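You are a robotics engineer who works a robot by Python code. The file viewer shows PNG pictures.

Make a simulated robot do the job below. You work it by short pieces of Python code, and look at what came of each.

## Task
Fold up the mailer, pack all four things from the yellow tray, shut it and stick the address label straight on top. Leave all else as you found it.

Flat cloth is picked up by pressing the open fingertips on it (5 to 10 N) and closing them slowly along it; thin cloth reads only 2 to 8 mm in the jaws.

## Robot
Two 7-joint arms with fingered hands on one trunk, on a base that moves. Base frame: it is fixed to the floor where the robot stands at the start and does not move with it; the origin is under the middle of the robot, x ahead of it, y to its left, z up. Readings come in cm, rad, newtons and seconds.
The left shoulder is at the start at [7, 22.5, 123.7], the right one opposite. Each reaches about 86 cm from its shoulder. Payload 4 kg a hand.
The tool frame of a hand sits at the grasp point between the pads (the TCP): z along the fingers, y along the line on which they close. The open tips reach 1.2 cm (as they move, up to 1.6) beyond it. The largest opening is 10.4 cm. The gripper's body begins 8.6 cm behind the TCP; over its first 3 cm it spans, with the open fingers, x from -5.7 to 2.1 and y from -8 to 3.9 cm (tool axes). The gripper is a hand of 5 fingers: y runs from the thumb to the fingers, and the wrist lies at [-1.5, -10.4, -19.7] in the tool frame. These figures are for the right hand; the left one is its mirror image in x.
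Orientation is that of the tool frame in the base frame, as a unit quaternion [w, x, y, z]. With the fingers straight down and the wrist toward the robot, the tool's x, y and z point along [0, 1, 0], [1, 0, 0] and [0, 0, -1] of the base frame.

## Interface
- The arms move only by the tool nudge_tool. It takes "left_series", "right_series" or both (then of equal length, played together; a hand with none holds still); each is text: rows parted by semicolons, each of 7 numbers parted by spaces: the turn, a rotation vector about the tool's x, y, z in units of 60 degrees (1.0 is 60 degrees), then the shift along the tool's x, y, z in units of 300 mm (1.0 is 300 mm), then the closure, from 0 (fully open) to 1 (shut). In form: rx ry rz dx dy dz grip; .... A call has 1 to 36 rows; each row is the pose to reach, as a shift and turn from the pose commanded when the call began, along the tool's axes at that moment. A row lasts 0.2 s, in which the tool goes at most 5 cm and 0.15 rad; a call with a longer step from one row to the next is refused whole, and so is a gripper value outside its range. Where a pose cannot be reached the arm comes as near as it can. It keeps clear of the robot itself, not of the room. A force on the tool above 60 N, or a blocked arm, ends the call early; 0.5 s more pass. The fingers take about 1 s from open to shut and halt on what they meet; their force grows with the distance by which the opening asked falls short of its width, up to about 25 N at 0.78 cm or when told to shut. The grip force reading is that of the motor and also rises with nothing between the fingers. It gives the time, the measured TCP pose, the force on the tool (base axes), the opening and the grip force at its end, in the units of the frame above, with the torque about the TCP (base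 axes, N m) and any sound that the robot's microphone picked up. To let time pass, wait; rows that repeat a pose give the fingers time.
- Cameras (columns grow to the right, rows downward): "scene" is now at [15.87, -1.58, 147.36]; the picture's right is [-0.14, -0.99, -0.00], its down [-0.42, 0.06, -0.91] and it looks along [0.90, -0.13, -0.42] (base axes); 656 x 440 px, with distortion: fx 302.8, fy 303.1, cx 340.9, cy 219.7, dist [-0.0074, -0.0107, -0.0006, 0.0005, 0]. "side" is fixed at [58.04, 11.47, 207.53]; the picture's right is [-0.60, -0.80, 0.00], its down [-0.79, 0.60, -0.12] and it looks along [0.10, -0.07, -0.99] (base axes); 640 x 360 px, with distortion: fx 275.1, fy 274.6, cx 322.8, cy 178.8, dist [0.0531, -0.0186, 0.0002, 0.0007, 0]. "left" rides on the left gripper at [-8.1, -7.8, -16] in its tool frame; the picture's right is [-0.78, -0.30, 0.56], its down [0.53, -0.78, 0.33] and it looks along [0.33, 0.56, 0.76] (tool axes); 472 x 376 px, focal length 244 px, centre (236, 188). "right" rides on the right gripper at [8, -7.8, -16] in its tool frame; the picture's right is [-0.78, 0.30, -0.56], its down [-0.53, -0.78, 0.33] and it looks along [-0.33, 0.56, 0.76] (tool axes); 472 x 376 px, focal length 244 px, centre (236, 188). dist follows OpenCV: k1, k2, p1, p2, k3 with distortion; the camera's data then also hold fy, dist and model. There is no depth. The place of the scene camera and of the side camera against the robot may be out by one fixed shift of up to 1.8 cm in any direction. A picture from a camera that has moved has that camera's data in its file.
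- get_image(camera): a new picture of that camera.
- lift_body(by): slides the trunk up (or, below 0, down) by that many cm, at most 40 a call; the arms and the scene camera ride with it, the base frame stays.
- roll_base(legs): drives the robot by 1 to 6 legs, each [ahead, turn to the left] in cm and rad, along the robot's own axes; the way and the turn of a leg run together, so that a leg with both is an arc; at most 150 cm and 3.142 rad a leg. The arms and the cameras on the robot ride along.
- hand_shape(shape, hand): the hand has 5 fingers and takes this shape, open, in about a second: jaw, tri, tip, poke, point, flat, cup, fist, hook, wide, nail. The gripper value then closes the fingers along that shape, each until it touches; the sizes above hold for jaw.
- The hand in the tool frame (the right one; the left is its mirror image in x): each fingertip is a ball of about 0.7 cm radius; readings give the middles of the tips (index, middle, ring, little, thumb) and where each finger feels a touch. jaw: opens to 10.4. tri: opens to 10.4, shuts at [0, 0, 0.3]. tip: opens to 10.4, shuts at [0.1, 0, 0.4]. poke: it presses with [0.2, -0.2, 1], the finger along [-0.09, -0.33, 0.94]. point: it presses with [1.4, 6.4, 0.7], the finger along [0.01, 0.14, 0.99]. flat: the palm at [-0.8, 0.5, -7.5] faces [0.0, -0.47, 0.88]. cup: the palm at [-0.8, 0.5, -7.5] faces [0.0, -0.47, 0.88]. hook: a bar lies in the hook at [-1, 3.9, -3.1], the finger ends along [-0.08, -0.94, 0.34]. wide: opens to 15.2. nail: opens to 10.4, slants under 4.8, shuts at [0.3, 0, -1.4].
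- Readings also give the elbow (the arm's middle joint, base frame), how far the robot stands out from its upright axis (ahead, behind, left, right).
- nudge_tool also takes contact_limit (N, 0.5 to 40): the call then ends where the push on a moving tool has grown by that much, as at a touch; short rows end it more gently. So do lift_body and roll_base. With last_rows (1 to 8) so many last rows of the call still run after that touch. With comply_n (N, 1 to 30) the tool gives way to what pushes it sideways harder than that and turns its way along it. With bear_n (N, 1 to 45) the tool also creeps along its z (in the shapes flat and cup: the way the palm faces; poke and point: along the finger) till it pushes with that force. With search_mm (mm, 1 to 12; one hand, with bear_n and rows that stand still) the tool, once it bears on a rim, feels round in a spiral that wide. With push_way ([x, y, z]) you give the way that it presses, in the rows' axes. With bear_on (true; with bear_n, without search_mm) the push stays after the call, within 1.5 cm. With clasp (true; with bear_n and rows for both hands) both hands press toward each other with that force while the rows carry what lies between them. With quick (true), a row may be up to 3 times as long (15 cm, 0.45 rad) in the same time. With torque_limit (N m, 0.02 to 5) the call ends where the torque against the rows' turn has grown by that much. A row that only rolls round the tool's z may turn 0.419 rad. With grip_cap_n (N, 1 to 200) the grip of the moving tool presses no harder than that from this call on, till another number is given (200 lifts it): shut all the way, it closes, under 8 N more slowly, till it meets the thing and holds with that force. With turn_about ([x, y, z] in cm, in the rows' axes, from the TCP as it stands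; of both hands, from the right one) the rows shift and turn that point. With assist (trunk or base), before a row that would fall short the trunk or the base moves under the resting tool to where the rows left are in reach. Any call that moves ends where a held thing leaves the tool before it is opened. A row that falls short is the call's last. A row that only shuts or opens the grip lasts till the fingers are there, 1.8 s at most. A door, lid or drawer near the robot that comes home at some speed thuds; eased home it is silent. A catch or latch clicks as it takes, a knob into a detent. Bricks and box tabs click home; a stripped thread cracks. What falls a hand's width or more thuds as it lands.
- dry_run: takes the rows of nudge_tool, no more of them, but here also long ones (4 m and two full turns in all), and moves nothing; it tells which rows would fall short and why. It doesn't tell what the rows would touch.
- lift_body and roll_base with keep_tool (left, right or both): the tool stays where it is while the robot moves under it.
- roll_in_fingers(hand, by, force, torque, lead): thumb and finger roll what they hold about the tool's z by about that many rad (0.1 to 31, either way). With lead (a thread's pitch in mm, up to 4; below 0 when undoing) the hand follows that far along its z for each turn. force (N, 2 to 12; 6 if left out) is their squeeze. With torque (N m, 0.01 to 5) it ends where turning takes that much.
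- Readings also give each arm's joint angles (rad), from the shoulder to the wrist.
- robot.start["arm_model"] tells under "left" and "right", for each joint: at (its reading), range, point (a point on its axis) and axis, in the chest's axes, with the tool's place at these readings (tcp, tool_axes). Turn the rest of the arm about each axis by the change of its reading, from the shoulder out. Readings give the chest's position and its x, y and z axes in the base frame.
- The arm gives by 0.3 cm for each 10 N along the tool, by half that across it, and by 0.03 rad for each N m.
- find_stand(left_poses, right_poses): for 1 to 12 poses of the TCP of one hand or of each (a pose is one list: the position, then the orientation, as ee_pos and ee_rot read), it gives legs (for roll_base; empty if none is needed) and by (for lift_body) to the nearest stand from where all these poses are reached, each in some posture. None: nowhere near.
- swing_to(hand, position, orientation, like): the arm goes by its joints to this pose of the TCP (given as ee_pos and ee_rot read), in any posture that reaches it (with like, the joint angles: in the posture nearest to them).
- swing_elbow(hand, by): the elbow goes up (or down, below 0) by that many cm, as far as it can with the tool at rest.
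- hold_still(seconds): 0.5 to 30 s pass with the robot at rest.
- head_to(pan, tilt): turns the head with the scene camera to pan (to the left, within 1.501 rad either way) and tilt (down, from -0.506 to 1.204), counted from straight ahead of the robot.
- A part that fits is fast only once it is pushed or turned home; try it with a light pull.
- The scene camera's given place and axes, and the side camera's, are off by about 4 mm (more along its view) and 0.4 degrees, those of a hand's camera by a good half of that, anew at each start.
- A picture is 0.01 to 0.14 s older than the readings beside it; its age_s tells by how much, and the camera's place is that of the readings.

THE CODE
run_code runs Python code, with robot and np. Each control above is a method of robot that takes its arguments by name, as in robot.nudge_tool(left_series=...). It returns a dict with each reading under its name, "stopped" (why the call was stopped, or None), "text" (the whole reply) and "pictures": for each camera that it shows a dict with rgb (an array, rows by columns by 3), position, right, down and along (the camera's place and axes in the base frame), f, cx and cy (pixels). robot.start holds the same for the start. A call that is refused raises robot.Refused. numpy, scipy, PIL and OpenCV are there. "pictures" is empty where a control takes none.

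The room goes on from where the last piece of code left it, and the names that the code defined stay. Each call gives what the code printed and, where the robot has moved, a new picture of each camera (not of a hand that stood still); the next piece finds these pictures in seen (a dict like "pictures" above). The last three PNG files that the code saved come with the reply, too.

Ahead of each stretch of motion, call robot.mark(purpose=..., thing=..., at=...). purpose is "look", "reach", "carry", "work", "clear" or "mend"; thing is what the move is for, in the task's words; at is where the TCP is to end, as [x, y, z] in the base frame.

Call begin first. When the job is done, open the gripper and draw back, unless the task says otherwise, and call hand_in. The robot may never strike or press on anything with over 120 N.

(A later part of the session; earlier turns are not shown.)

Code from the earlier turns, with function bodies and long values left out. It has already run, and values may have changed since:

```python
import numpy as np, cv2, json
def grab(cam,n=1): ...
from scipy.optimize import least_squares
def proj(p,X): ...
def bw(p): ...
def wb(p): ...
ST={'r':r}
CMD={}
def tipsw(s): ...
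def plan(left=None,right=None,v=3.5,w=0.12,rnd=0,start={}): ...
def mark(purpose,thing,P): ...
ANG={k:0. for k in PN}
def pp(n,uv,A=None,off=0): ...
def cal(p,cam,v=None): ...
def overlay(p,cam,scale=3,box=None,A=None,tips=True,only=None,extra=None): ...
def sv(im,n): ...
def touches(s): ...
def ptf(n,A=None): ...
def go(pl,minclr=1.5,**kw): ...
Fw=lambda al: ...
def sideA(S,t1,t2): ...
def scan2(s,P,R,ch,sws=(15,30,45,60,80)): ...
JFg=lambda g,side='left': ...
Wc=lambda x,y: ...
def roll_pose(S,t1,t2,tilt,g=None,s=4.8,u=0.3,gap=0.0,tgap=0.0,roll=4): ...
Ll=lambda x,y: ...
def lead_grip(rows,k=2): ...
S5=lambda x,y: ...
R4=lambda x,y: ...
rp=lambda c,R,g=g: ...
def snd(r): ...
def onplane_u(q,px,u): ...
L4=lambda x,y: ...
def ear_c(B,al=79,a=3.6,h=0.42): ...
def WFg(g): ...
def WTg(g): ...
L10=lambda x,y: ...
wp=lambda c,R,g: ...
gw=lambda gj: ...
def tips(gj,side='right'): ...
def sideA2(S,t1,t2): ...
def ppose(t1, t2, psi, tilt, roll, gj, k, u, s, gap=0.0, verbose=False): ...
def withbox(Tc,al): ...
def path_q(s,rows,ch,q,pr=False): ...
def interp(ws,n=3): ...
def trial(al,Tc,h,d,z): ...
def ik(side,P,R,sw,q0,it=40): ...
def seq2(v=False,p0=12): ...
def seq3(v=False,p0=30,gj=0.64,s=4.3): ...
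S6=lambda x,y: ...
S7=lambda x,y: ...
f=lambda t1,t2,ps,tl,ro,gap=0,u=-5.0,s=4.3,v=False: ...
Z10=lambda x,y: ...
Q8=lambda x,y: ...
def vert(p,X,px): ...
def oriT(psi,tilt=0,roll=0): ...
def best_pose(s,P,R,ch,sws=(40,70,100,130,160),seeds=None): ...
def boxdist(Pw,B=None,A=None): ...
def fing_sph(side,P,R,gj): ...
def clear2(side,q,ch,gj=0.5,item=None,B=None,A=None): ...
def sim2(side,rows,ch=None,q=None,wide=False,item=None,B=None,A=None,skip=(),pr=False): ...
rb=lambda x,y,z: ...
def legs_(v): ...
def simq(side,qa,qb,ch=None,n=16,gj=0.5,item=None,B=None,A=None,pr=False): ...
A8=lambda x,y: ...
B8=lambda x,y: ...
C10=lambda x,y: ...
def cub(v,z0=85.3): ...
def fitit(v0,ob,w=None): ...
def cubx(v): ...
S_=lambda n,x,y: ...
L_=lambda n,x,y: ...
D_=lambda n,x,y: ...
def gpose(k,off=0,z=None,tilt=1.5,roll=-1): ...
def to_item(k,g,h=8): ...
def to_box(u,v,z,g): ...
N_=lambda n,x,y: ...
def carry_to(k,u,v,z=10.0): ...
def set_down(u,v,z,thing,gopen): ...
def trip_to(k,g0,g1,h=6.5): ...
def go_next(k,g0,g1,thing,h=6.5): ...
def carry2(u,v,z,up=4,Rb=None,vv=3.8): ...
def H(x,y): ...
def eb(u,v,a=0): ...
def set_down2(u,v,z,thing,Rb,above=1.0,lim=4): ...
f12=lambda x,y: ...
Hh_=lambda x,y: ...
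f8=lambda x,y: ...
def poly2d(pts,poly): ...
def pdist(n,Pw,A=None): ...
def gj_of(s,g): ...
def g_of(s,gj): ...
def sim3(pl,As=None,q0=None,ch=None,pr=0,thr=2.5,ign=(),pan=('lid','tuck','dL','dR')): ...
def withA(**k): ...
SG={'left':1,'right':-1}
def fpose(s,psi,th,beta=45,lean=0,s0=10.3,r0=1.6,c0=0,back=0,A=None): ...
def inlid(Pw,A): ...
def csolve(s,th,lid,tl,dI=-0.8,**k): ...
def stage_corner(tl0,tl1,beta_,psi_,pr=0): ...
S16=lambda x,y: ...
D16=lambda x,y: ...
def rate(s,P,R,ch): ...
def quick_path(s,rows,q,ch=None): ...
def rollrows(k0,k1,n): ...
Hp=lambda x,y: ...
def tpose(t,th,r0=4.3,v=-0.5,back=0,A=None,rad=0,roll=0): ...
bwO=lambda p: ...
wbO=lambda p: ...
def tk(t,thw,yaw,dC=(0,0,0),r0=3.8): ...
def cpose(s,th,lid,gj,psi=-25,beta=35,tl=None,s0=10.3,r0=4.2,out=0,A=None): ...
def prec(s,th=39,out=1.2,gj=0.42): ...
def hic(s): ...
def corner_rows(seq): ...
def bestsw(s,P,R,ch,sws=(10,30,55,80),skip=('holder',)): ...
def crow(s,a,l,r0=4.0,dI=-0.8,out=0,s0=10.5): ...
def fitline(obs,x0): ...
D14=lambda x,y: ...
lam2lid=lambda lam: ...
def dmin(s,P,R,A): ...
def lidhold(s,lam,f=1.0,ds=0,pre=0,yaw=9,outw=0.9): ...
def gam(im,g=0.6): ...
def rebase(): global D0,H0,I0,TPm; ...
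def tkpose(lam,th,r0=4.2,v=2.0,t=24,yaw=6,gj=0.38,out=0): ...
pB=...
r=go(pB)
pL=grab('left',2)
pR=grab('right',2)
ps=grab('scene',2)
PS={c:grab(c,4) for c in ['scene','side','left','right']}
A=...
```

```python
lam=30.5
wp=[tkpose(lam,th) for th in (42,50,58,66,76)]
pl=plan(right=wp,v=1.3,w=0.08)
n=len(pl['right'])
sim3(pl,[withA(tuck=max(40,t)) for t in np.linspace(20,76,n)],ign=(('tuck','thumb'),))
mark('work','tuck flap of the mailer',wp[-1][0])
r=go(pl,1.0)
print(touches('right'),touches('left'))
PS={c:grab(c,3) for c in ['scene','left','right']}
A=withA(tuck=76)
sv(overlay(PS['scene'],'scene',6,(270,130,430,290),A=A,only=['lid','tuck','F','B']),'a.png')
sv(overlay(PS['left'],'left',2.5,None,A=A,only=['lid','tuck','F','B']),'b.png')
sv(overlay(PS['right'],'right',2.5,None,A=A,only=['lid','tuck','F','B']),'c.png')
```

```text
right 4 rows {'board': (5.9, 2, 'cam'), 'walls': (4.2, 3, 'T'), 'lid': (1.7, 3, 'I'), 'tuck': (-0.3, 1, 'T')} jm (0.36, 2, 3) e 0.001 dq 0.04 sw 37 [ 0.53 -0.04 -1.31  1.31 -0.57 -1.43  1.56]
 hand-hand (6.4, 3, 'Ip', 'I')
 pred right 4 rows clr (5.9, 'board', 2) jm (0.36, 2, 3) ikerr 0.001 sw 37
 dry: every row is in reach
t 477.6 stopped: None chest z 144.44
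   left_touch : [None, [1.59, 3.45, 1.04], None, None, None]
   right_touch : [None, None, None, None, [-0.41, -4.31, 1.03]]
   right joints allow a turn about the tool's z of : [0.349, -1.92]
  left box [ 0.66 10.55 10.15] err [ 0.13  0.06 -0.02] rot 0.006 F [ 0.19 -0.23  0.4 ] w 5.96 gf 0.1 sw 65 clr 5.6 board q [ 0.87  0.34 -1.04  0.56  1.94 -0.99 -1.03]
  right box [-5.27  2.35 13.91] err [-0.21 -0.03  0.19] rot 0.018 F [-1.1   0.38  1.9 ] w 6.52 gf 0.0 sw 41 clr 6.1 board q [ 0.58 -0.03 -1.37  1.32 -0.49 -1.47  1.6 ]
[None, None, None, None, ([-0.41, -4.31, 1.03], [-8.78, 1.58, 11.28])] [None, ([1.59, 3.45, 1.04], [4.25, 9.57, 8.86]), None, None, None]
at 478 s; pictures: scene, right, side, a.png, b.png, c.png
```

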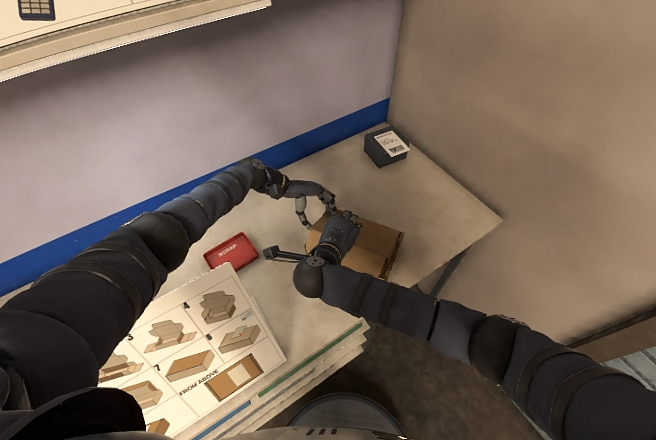

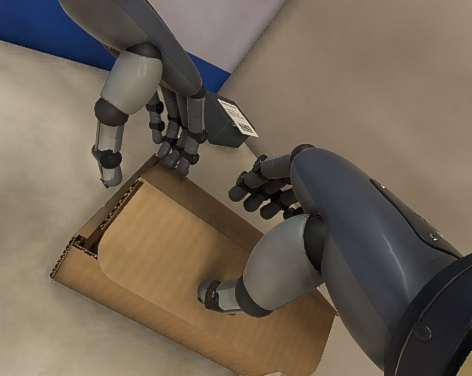

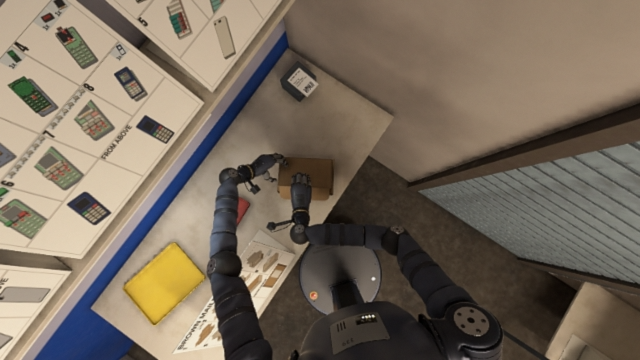

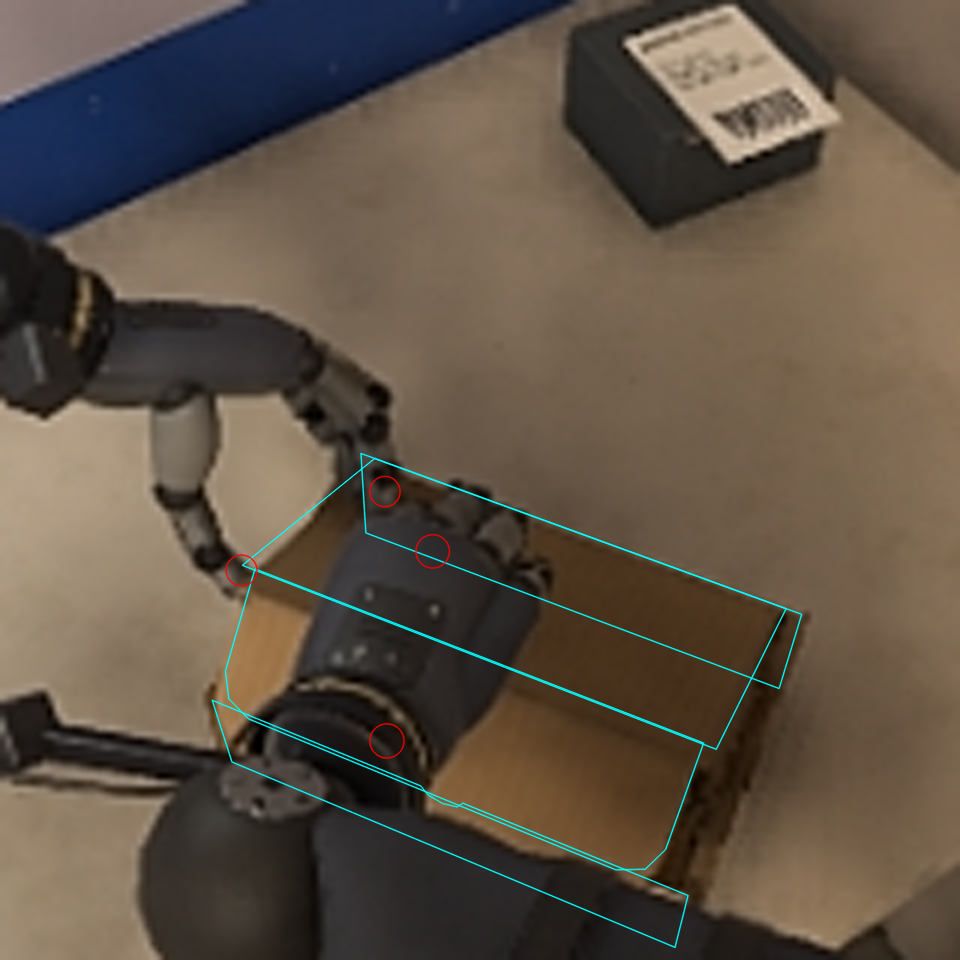

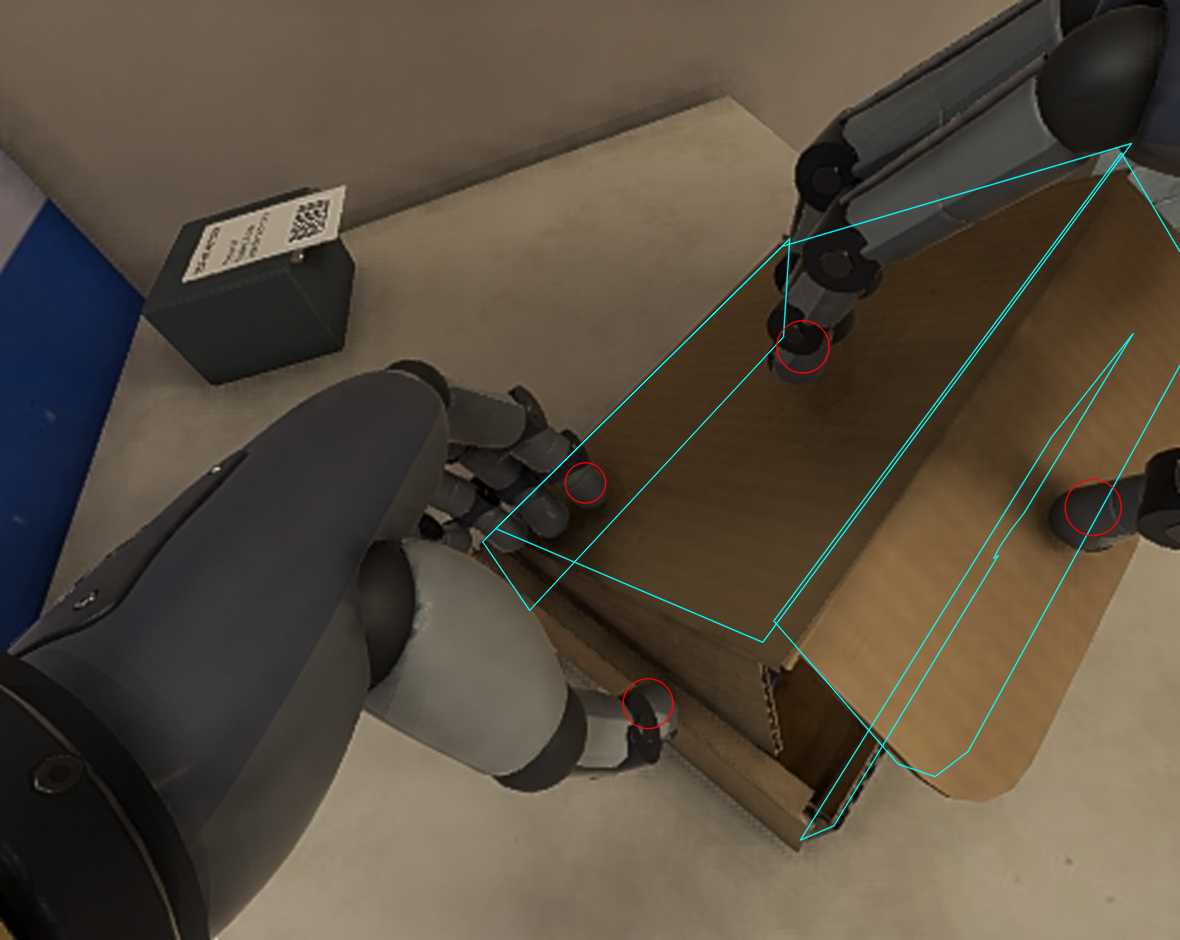

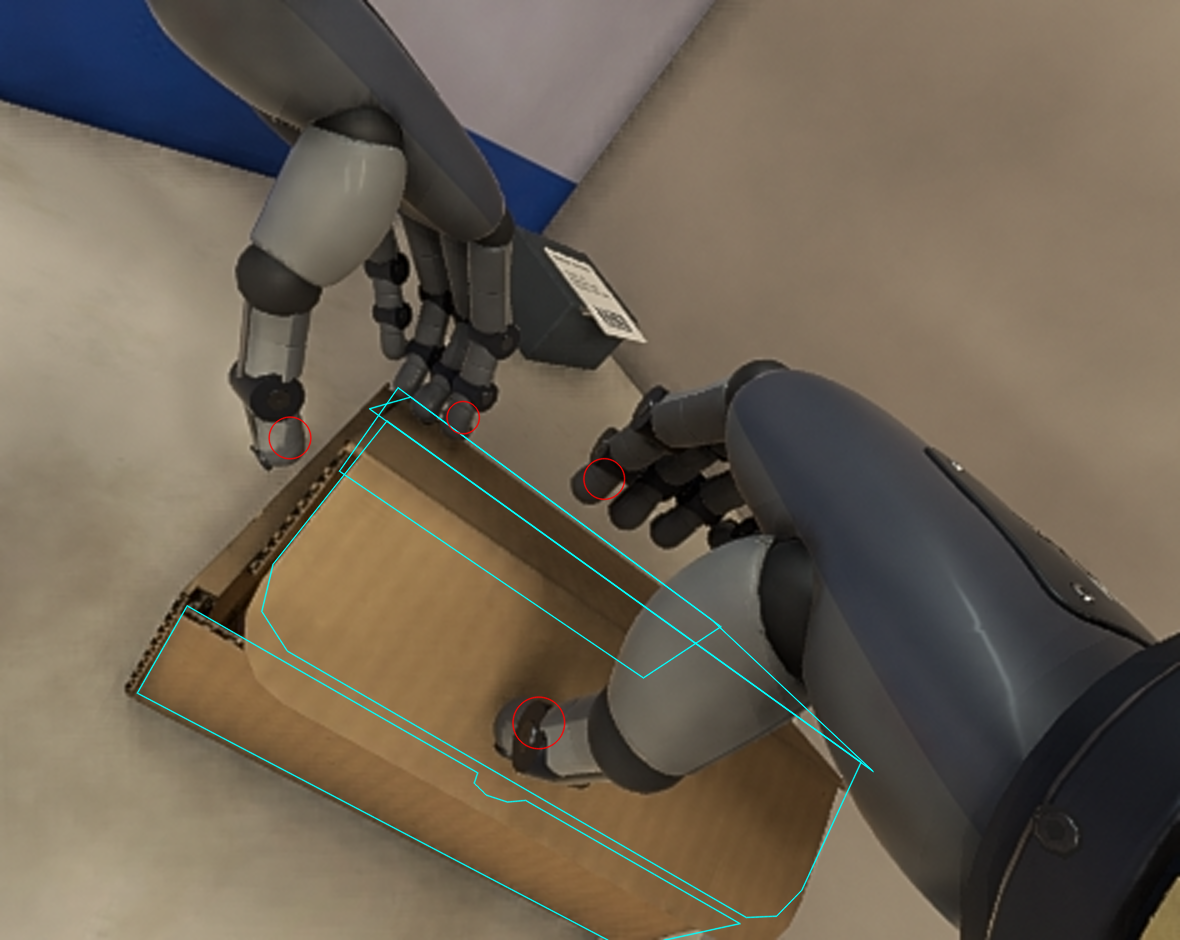

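```python
def fit_lt(obs,x0=(26,60)):
    # obs: (pic,cam,panel,(a_uv,b_uv),pixel): pixel lies on the edge a-b
    def f(x):
        A=withA(lid=lam2lid(x[0]),tuck=x[1]); r=[]
        for p_,cam,n,(a,b),px in obs:
            q_=cal(p_,cam); L=proj(q_,bw(pp(n,np.linspace(a,b,25),A,-0.13)))
            d=np.linalg.norm(L-px,axis=1); i=int(np.clip(d.argmin(),1,23)); t=L[i+1]-L[i-1]; t/=np.linalg.norm(t); e=px-L[i]; r.append(t[0]*e[1]-t[1]*e[0])
        return np.array(r)
    s_=least_squares(f,x0,diff_step=1e-3); return s_.x.round(1),s_.fun.round(1)
CR=([28.6,-10],[28.6,10]); TP=([34.9,-8.4],[34.9,8.4])
obs=[(PS['left'],'left','lid',CR,Hp(800,648)),(PS['left'],'left','lid',CR,Hp(1010,300)),
     (PS['left'],'left','tuck',TP,Hp(1060,715)),(PS['left'],'left','tuck',TP,Hp(1130,565)),
     (PS['right'],'right','lid',CR,Hp(400,480)),(PS['right'],'right','lid',CR,Hp(520,560)),
     (PS['right'],'right','tuck',TP,Hp(350,738)),(PS['right'],'right','tuck',TP,Hp(470,808))]
x,res=fit_lt(obs); print(x,res)
A=withA(lid=lam2lid(x[0]),tuck=x[1])
sv(overlay(PS['scene'],'scene',6,(270,130,430,290),A=A,only=['lid','tuck','F','B']),'a.png')
sv(overlay(PS['left'],'left',2.5,None,A=A,only=['lid','tuck','F','B']),'b.png')
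sv(overlay(PS['right'],'right',2.5,None,A=A,only=['lid','tuck','F','B']),'c.png')
R_,t_=ptf('tuck',A); print('thumb in tuck',((wb(tipsw('right')[4])-t_)@R_-[28.6,0,0]).round(2), 'tip',pp('tuck',[34.9,0],A))
```

```text
[26.3 63.2] [-3.4  9.3 -1.   0.8 -3.1 -1.8  1.5  0.3]
thumb in tuck [ 3.6   1.99 -1.08] tip [[-10.57   0.     9.53]]
at 478 s; pictures: a.png, b.png, c.png
```

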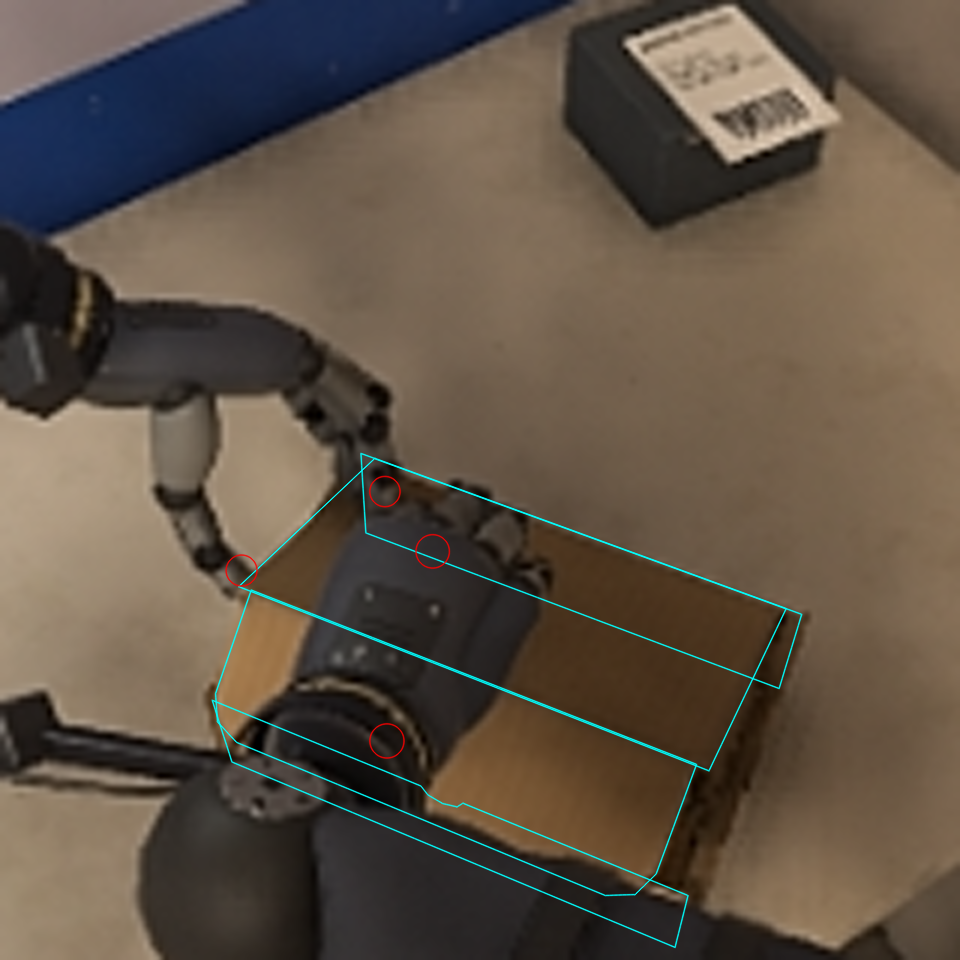

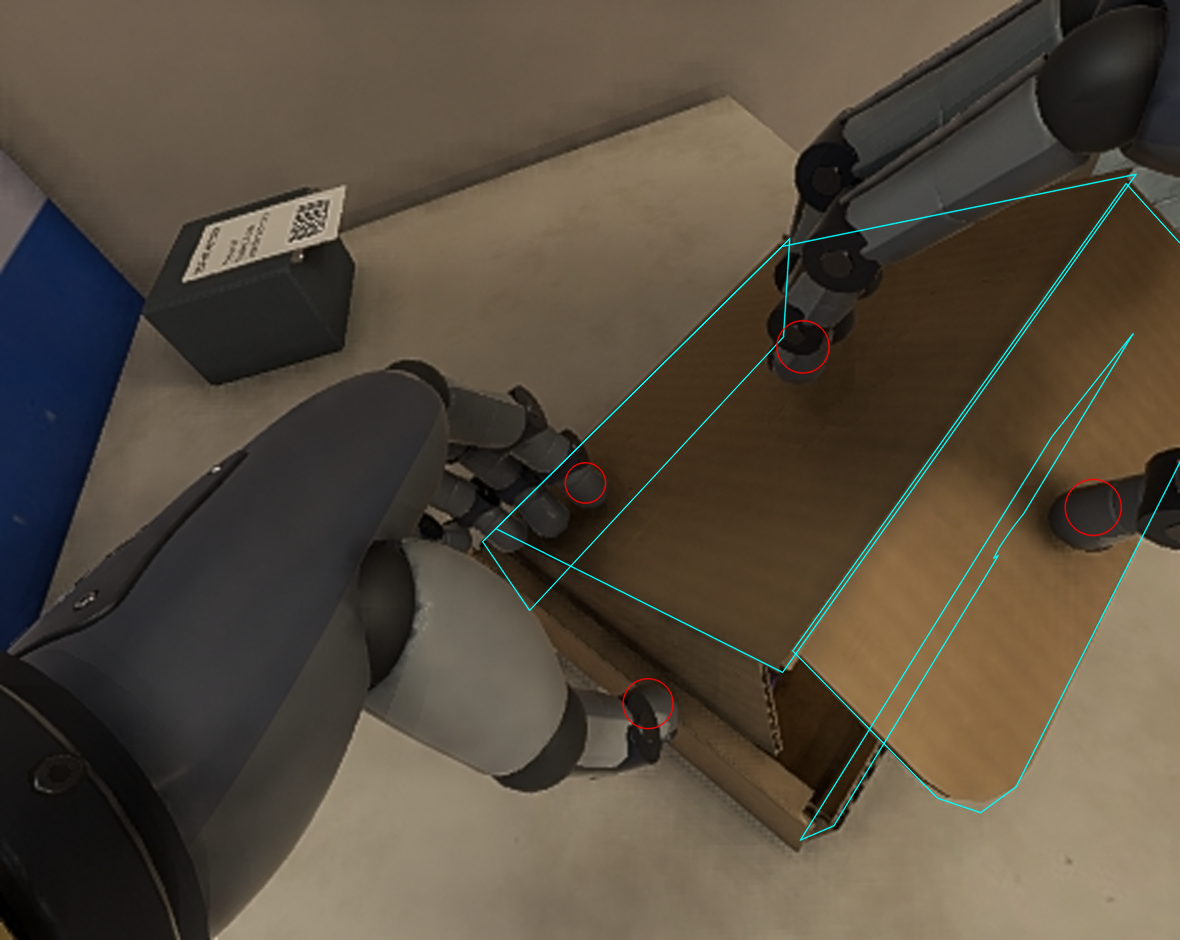

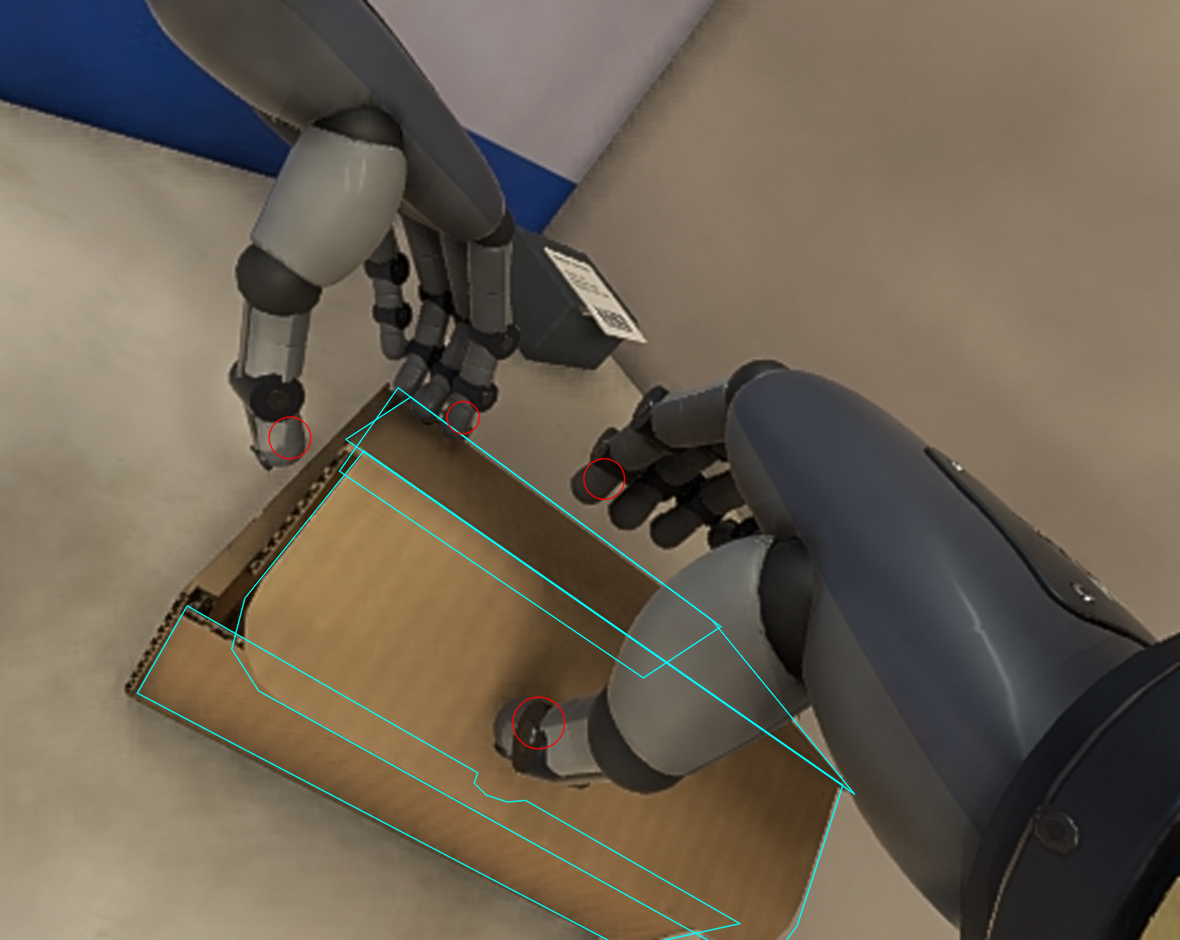

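```python
wp=[tkpose(28,72,3.55,out=0.05),tkpose(30,83,3.45,out=-0.05),tkpose(31,93,3.35,out=-0.15)]
for w in wp: print(wb(w[0]).round(2))
print(wb(CMD['right'][0]))
pl=plan(right=wp,v=0.6,w=0.08)
n=len(pl['right'])
sim3(pl,[withA(tuck=t,lid=lam2lid(l)) for t,l in zip(np.linspace(66,93,n),np.linspace(27,31,n))],ign=(('tuck','thumb'),))
mark('work','tuck flap of the mailer',wp[-1][0])
r=go(pl,1.0)
print(touches('right'),touches('left'))
def look3(A,only=['lid','tuck','F','B'],n=3):
    global PS
    PS={c:grab(c,n) for c in ['scene','left','right']}
    ov3(A,only)
def ov3(A,only=['lid','tuck','F','B']):
    sv(overlay(PS['scene'],'scene',6,(270,130,430,290),A=A,only=only),'a.png')
    sv(overlay(PS['left'],'left',2.5,None,A=A,only=only),'b.png')
    sv(overlay(PS['right'],'right',2.5,None,A=A,only=only),'c.png')
look3(withA(tuck=88,lid=lam2lid(30)))
```

```text
[-5.    2.37 13.76]
[-4.29  2.37 13.74]
[-3.65  2.37 13.59]
[-5.06  2.37 13.72]
right 3 rows {'walls': (4.0, 2, 'T'), 'lid': (2.2, 2, 'I'), 'tuck': (-0.4, 0, 'T')} jm (0.38, 2, 2) e 0.000 dq 0.02 sw 43 [ 0.59 -0.02 -1.36  1.28 -0.49 -1.42  1.61]
 hand-hand (5.4, 2, 'Ip', 'I')
 pred right 3 rows clr (6.6, 'board', 0) jm (0.38, 2, 2) ikerr 0.000 sw 43
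 dry: every row is in reach
t 478.7 stopped: None chest z 144.39
   left_touch : [None, [1.58, 3.75, 1.18], None, None, None]
   right_touch : [None, None, None, None, [-0.31, -4.17, 0.83]]
   right joints allow a turn about the tool's z of : [0.349, -1.745]
  left box [ 0.59 10.55 10.22] err [0.06 0.05 0.05] rot 0.007 F [0.66 1.08 1.9 ] w 6.05 gf 0.0 sw 65 clr 5.7 board q [ 0.87  0.34 -1.04  0.57  1.94 -0.99 -1.03]
  right box [-3.89  2.41 13.62] err [-0.24  0.04  0.03] rot 0.021 F [-3.31 -1.34  2.3 ] w 6.54 gf 0.1 sw 42 clr 7.2 board q [ 0.59 -0.03 -1.35  1.29 -0.48 -1.43  1.59]
[None, None, None, None, ([-0.31, -4.17, 0.83], [-7.36, 1.73, 11.24])] [None, ([1.58, 3.75, 1.18], [4.42, 9.36, 8.83]), None, None, None]
at 479 s; pictures: scene, right, side, a.png, b.png, c.png
```

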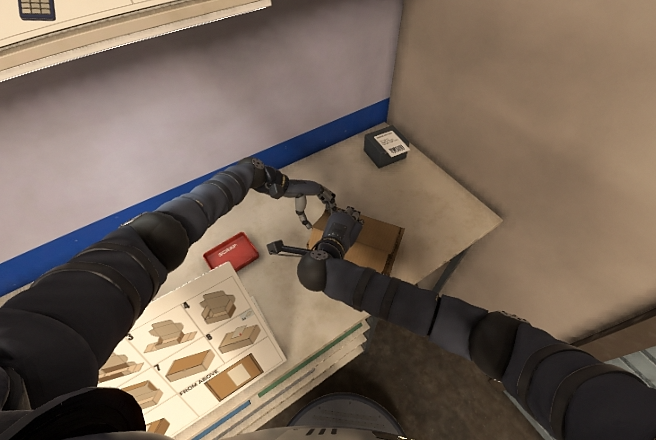

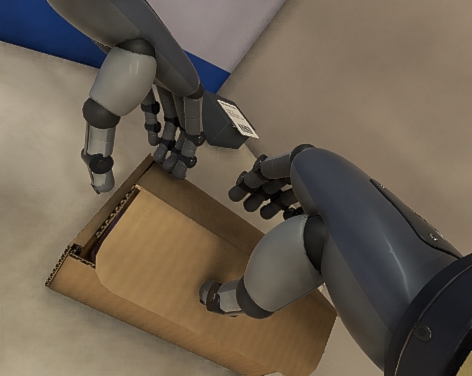

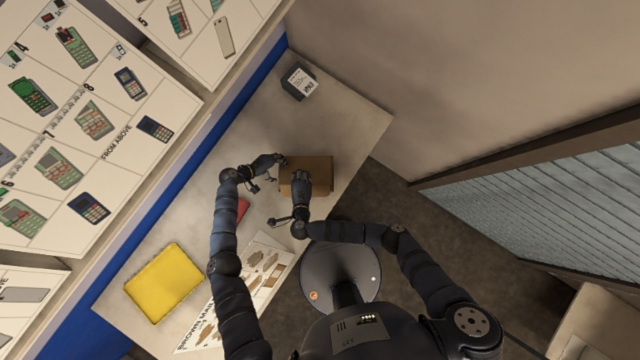

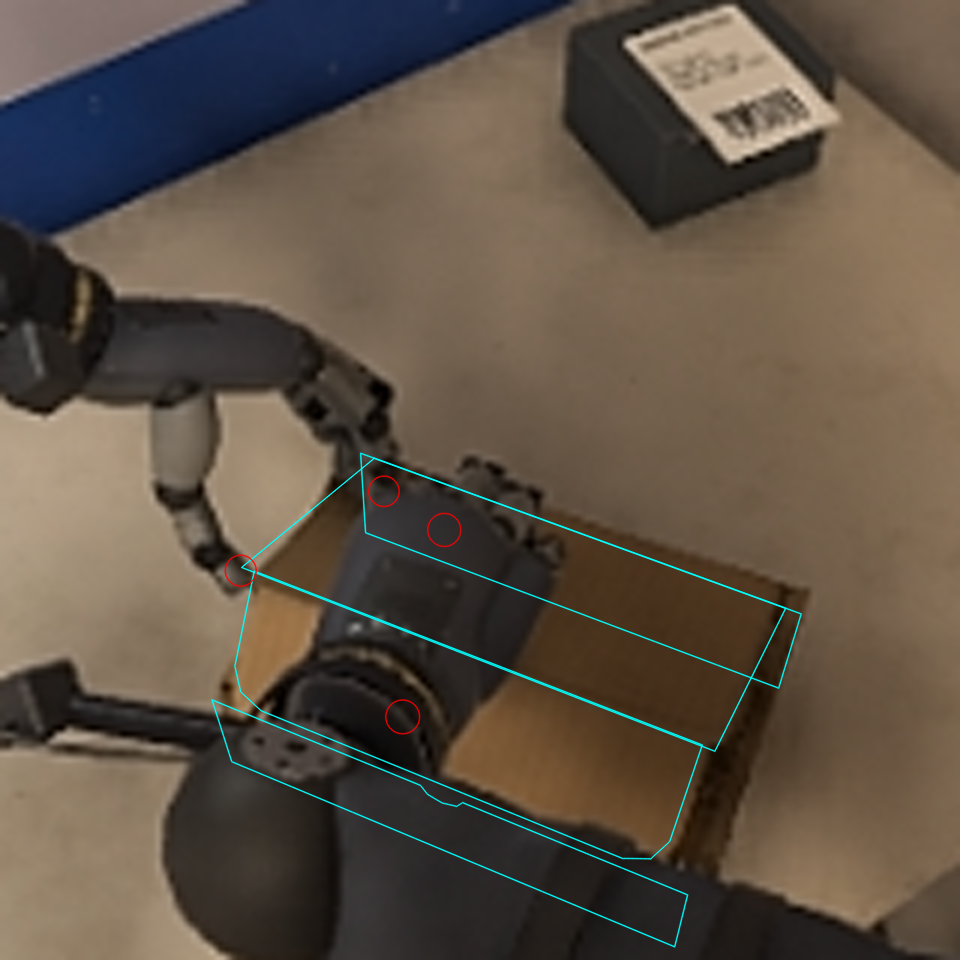

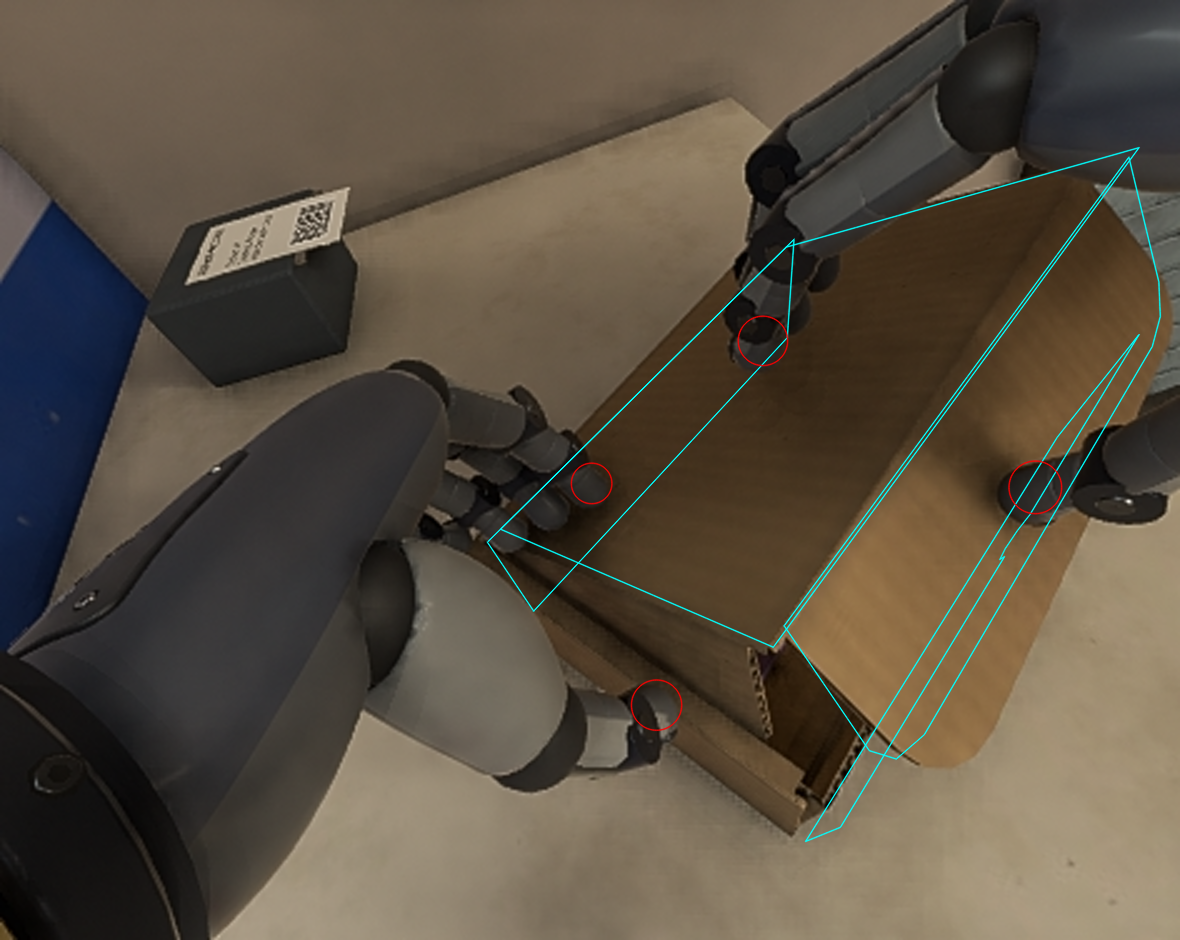

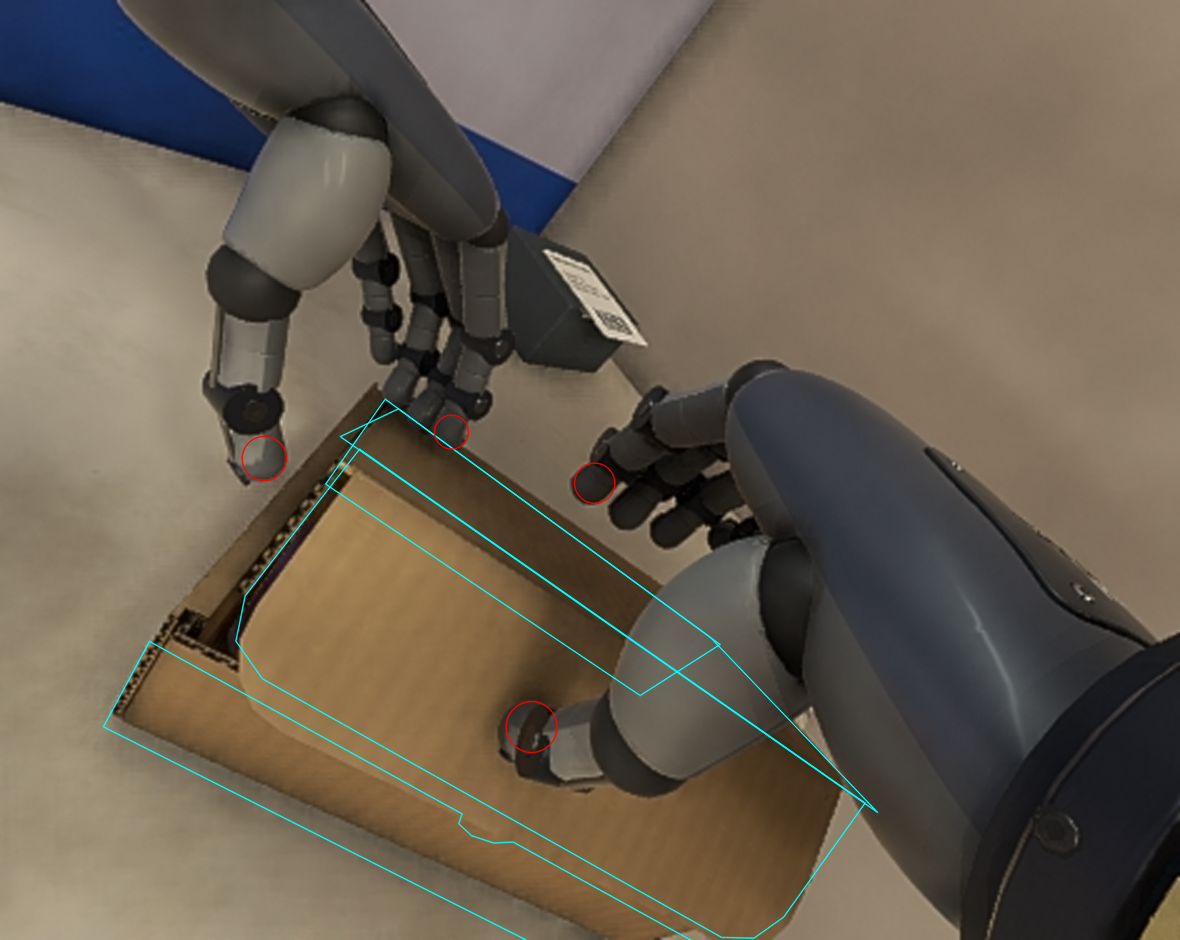

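```python
PS['side']=grab('side',6)
def raw(p,scale,box=None):
    H,W=p['rgb'].shape[:2]; x0,y0,x1,y1=box or (0,0,W,H)
    return cv2.resize(np.ascontiguousarray(p['rgb'][y0:y1,x0:x1]),None,fx=scale,fy=scale,interpolation=cv2.INTER_CUBIC)
A=withA(tuck=76,lid=lam2lid(28))
sv(overlay(PS['side'],'side',14,(266,140,346,210),A=A,only=['lid','tuck','oL','oR','B','F']),'a.png')
sv(raw(PS['left'],5,(170,60,472,376)),'b.png')
sv(raw(PS['right'],4,(30,130,370,376)),'c.png')
```

```text
at 479 s; pictures: a.png, b.png, c.png
```

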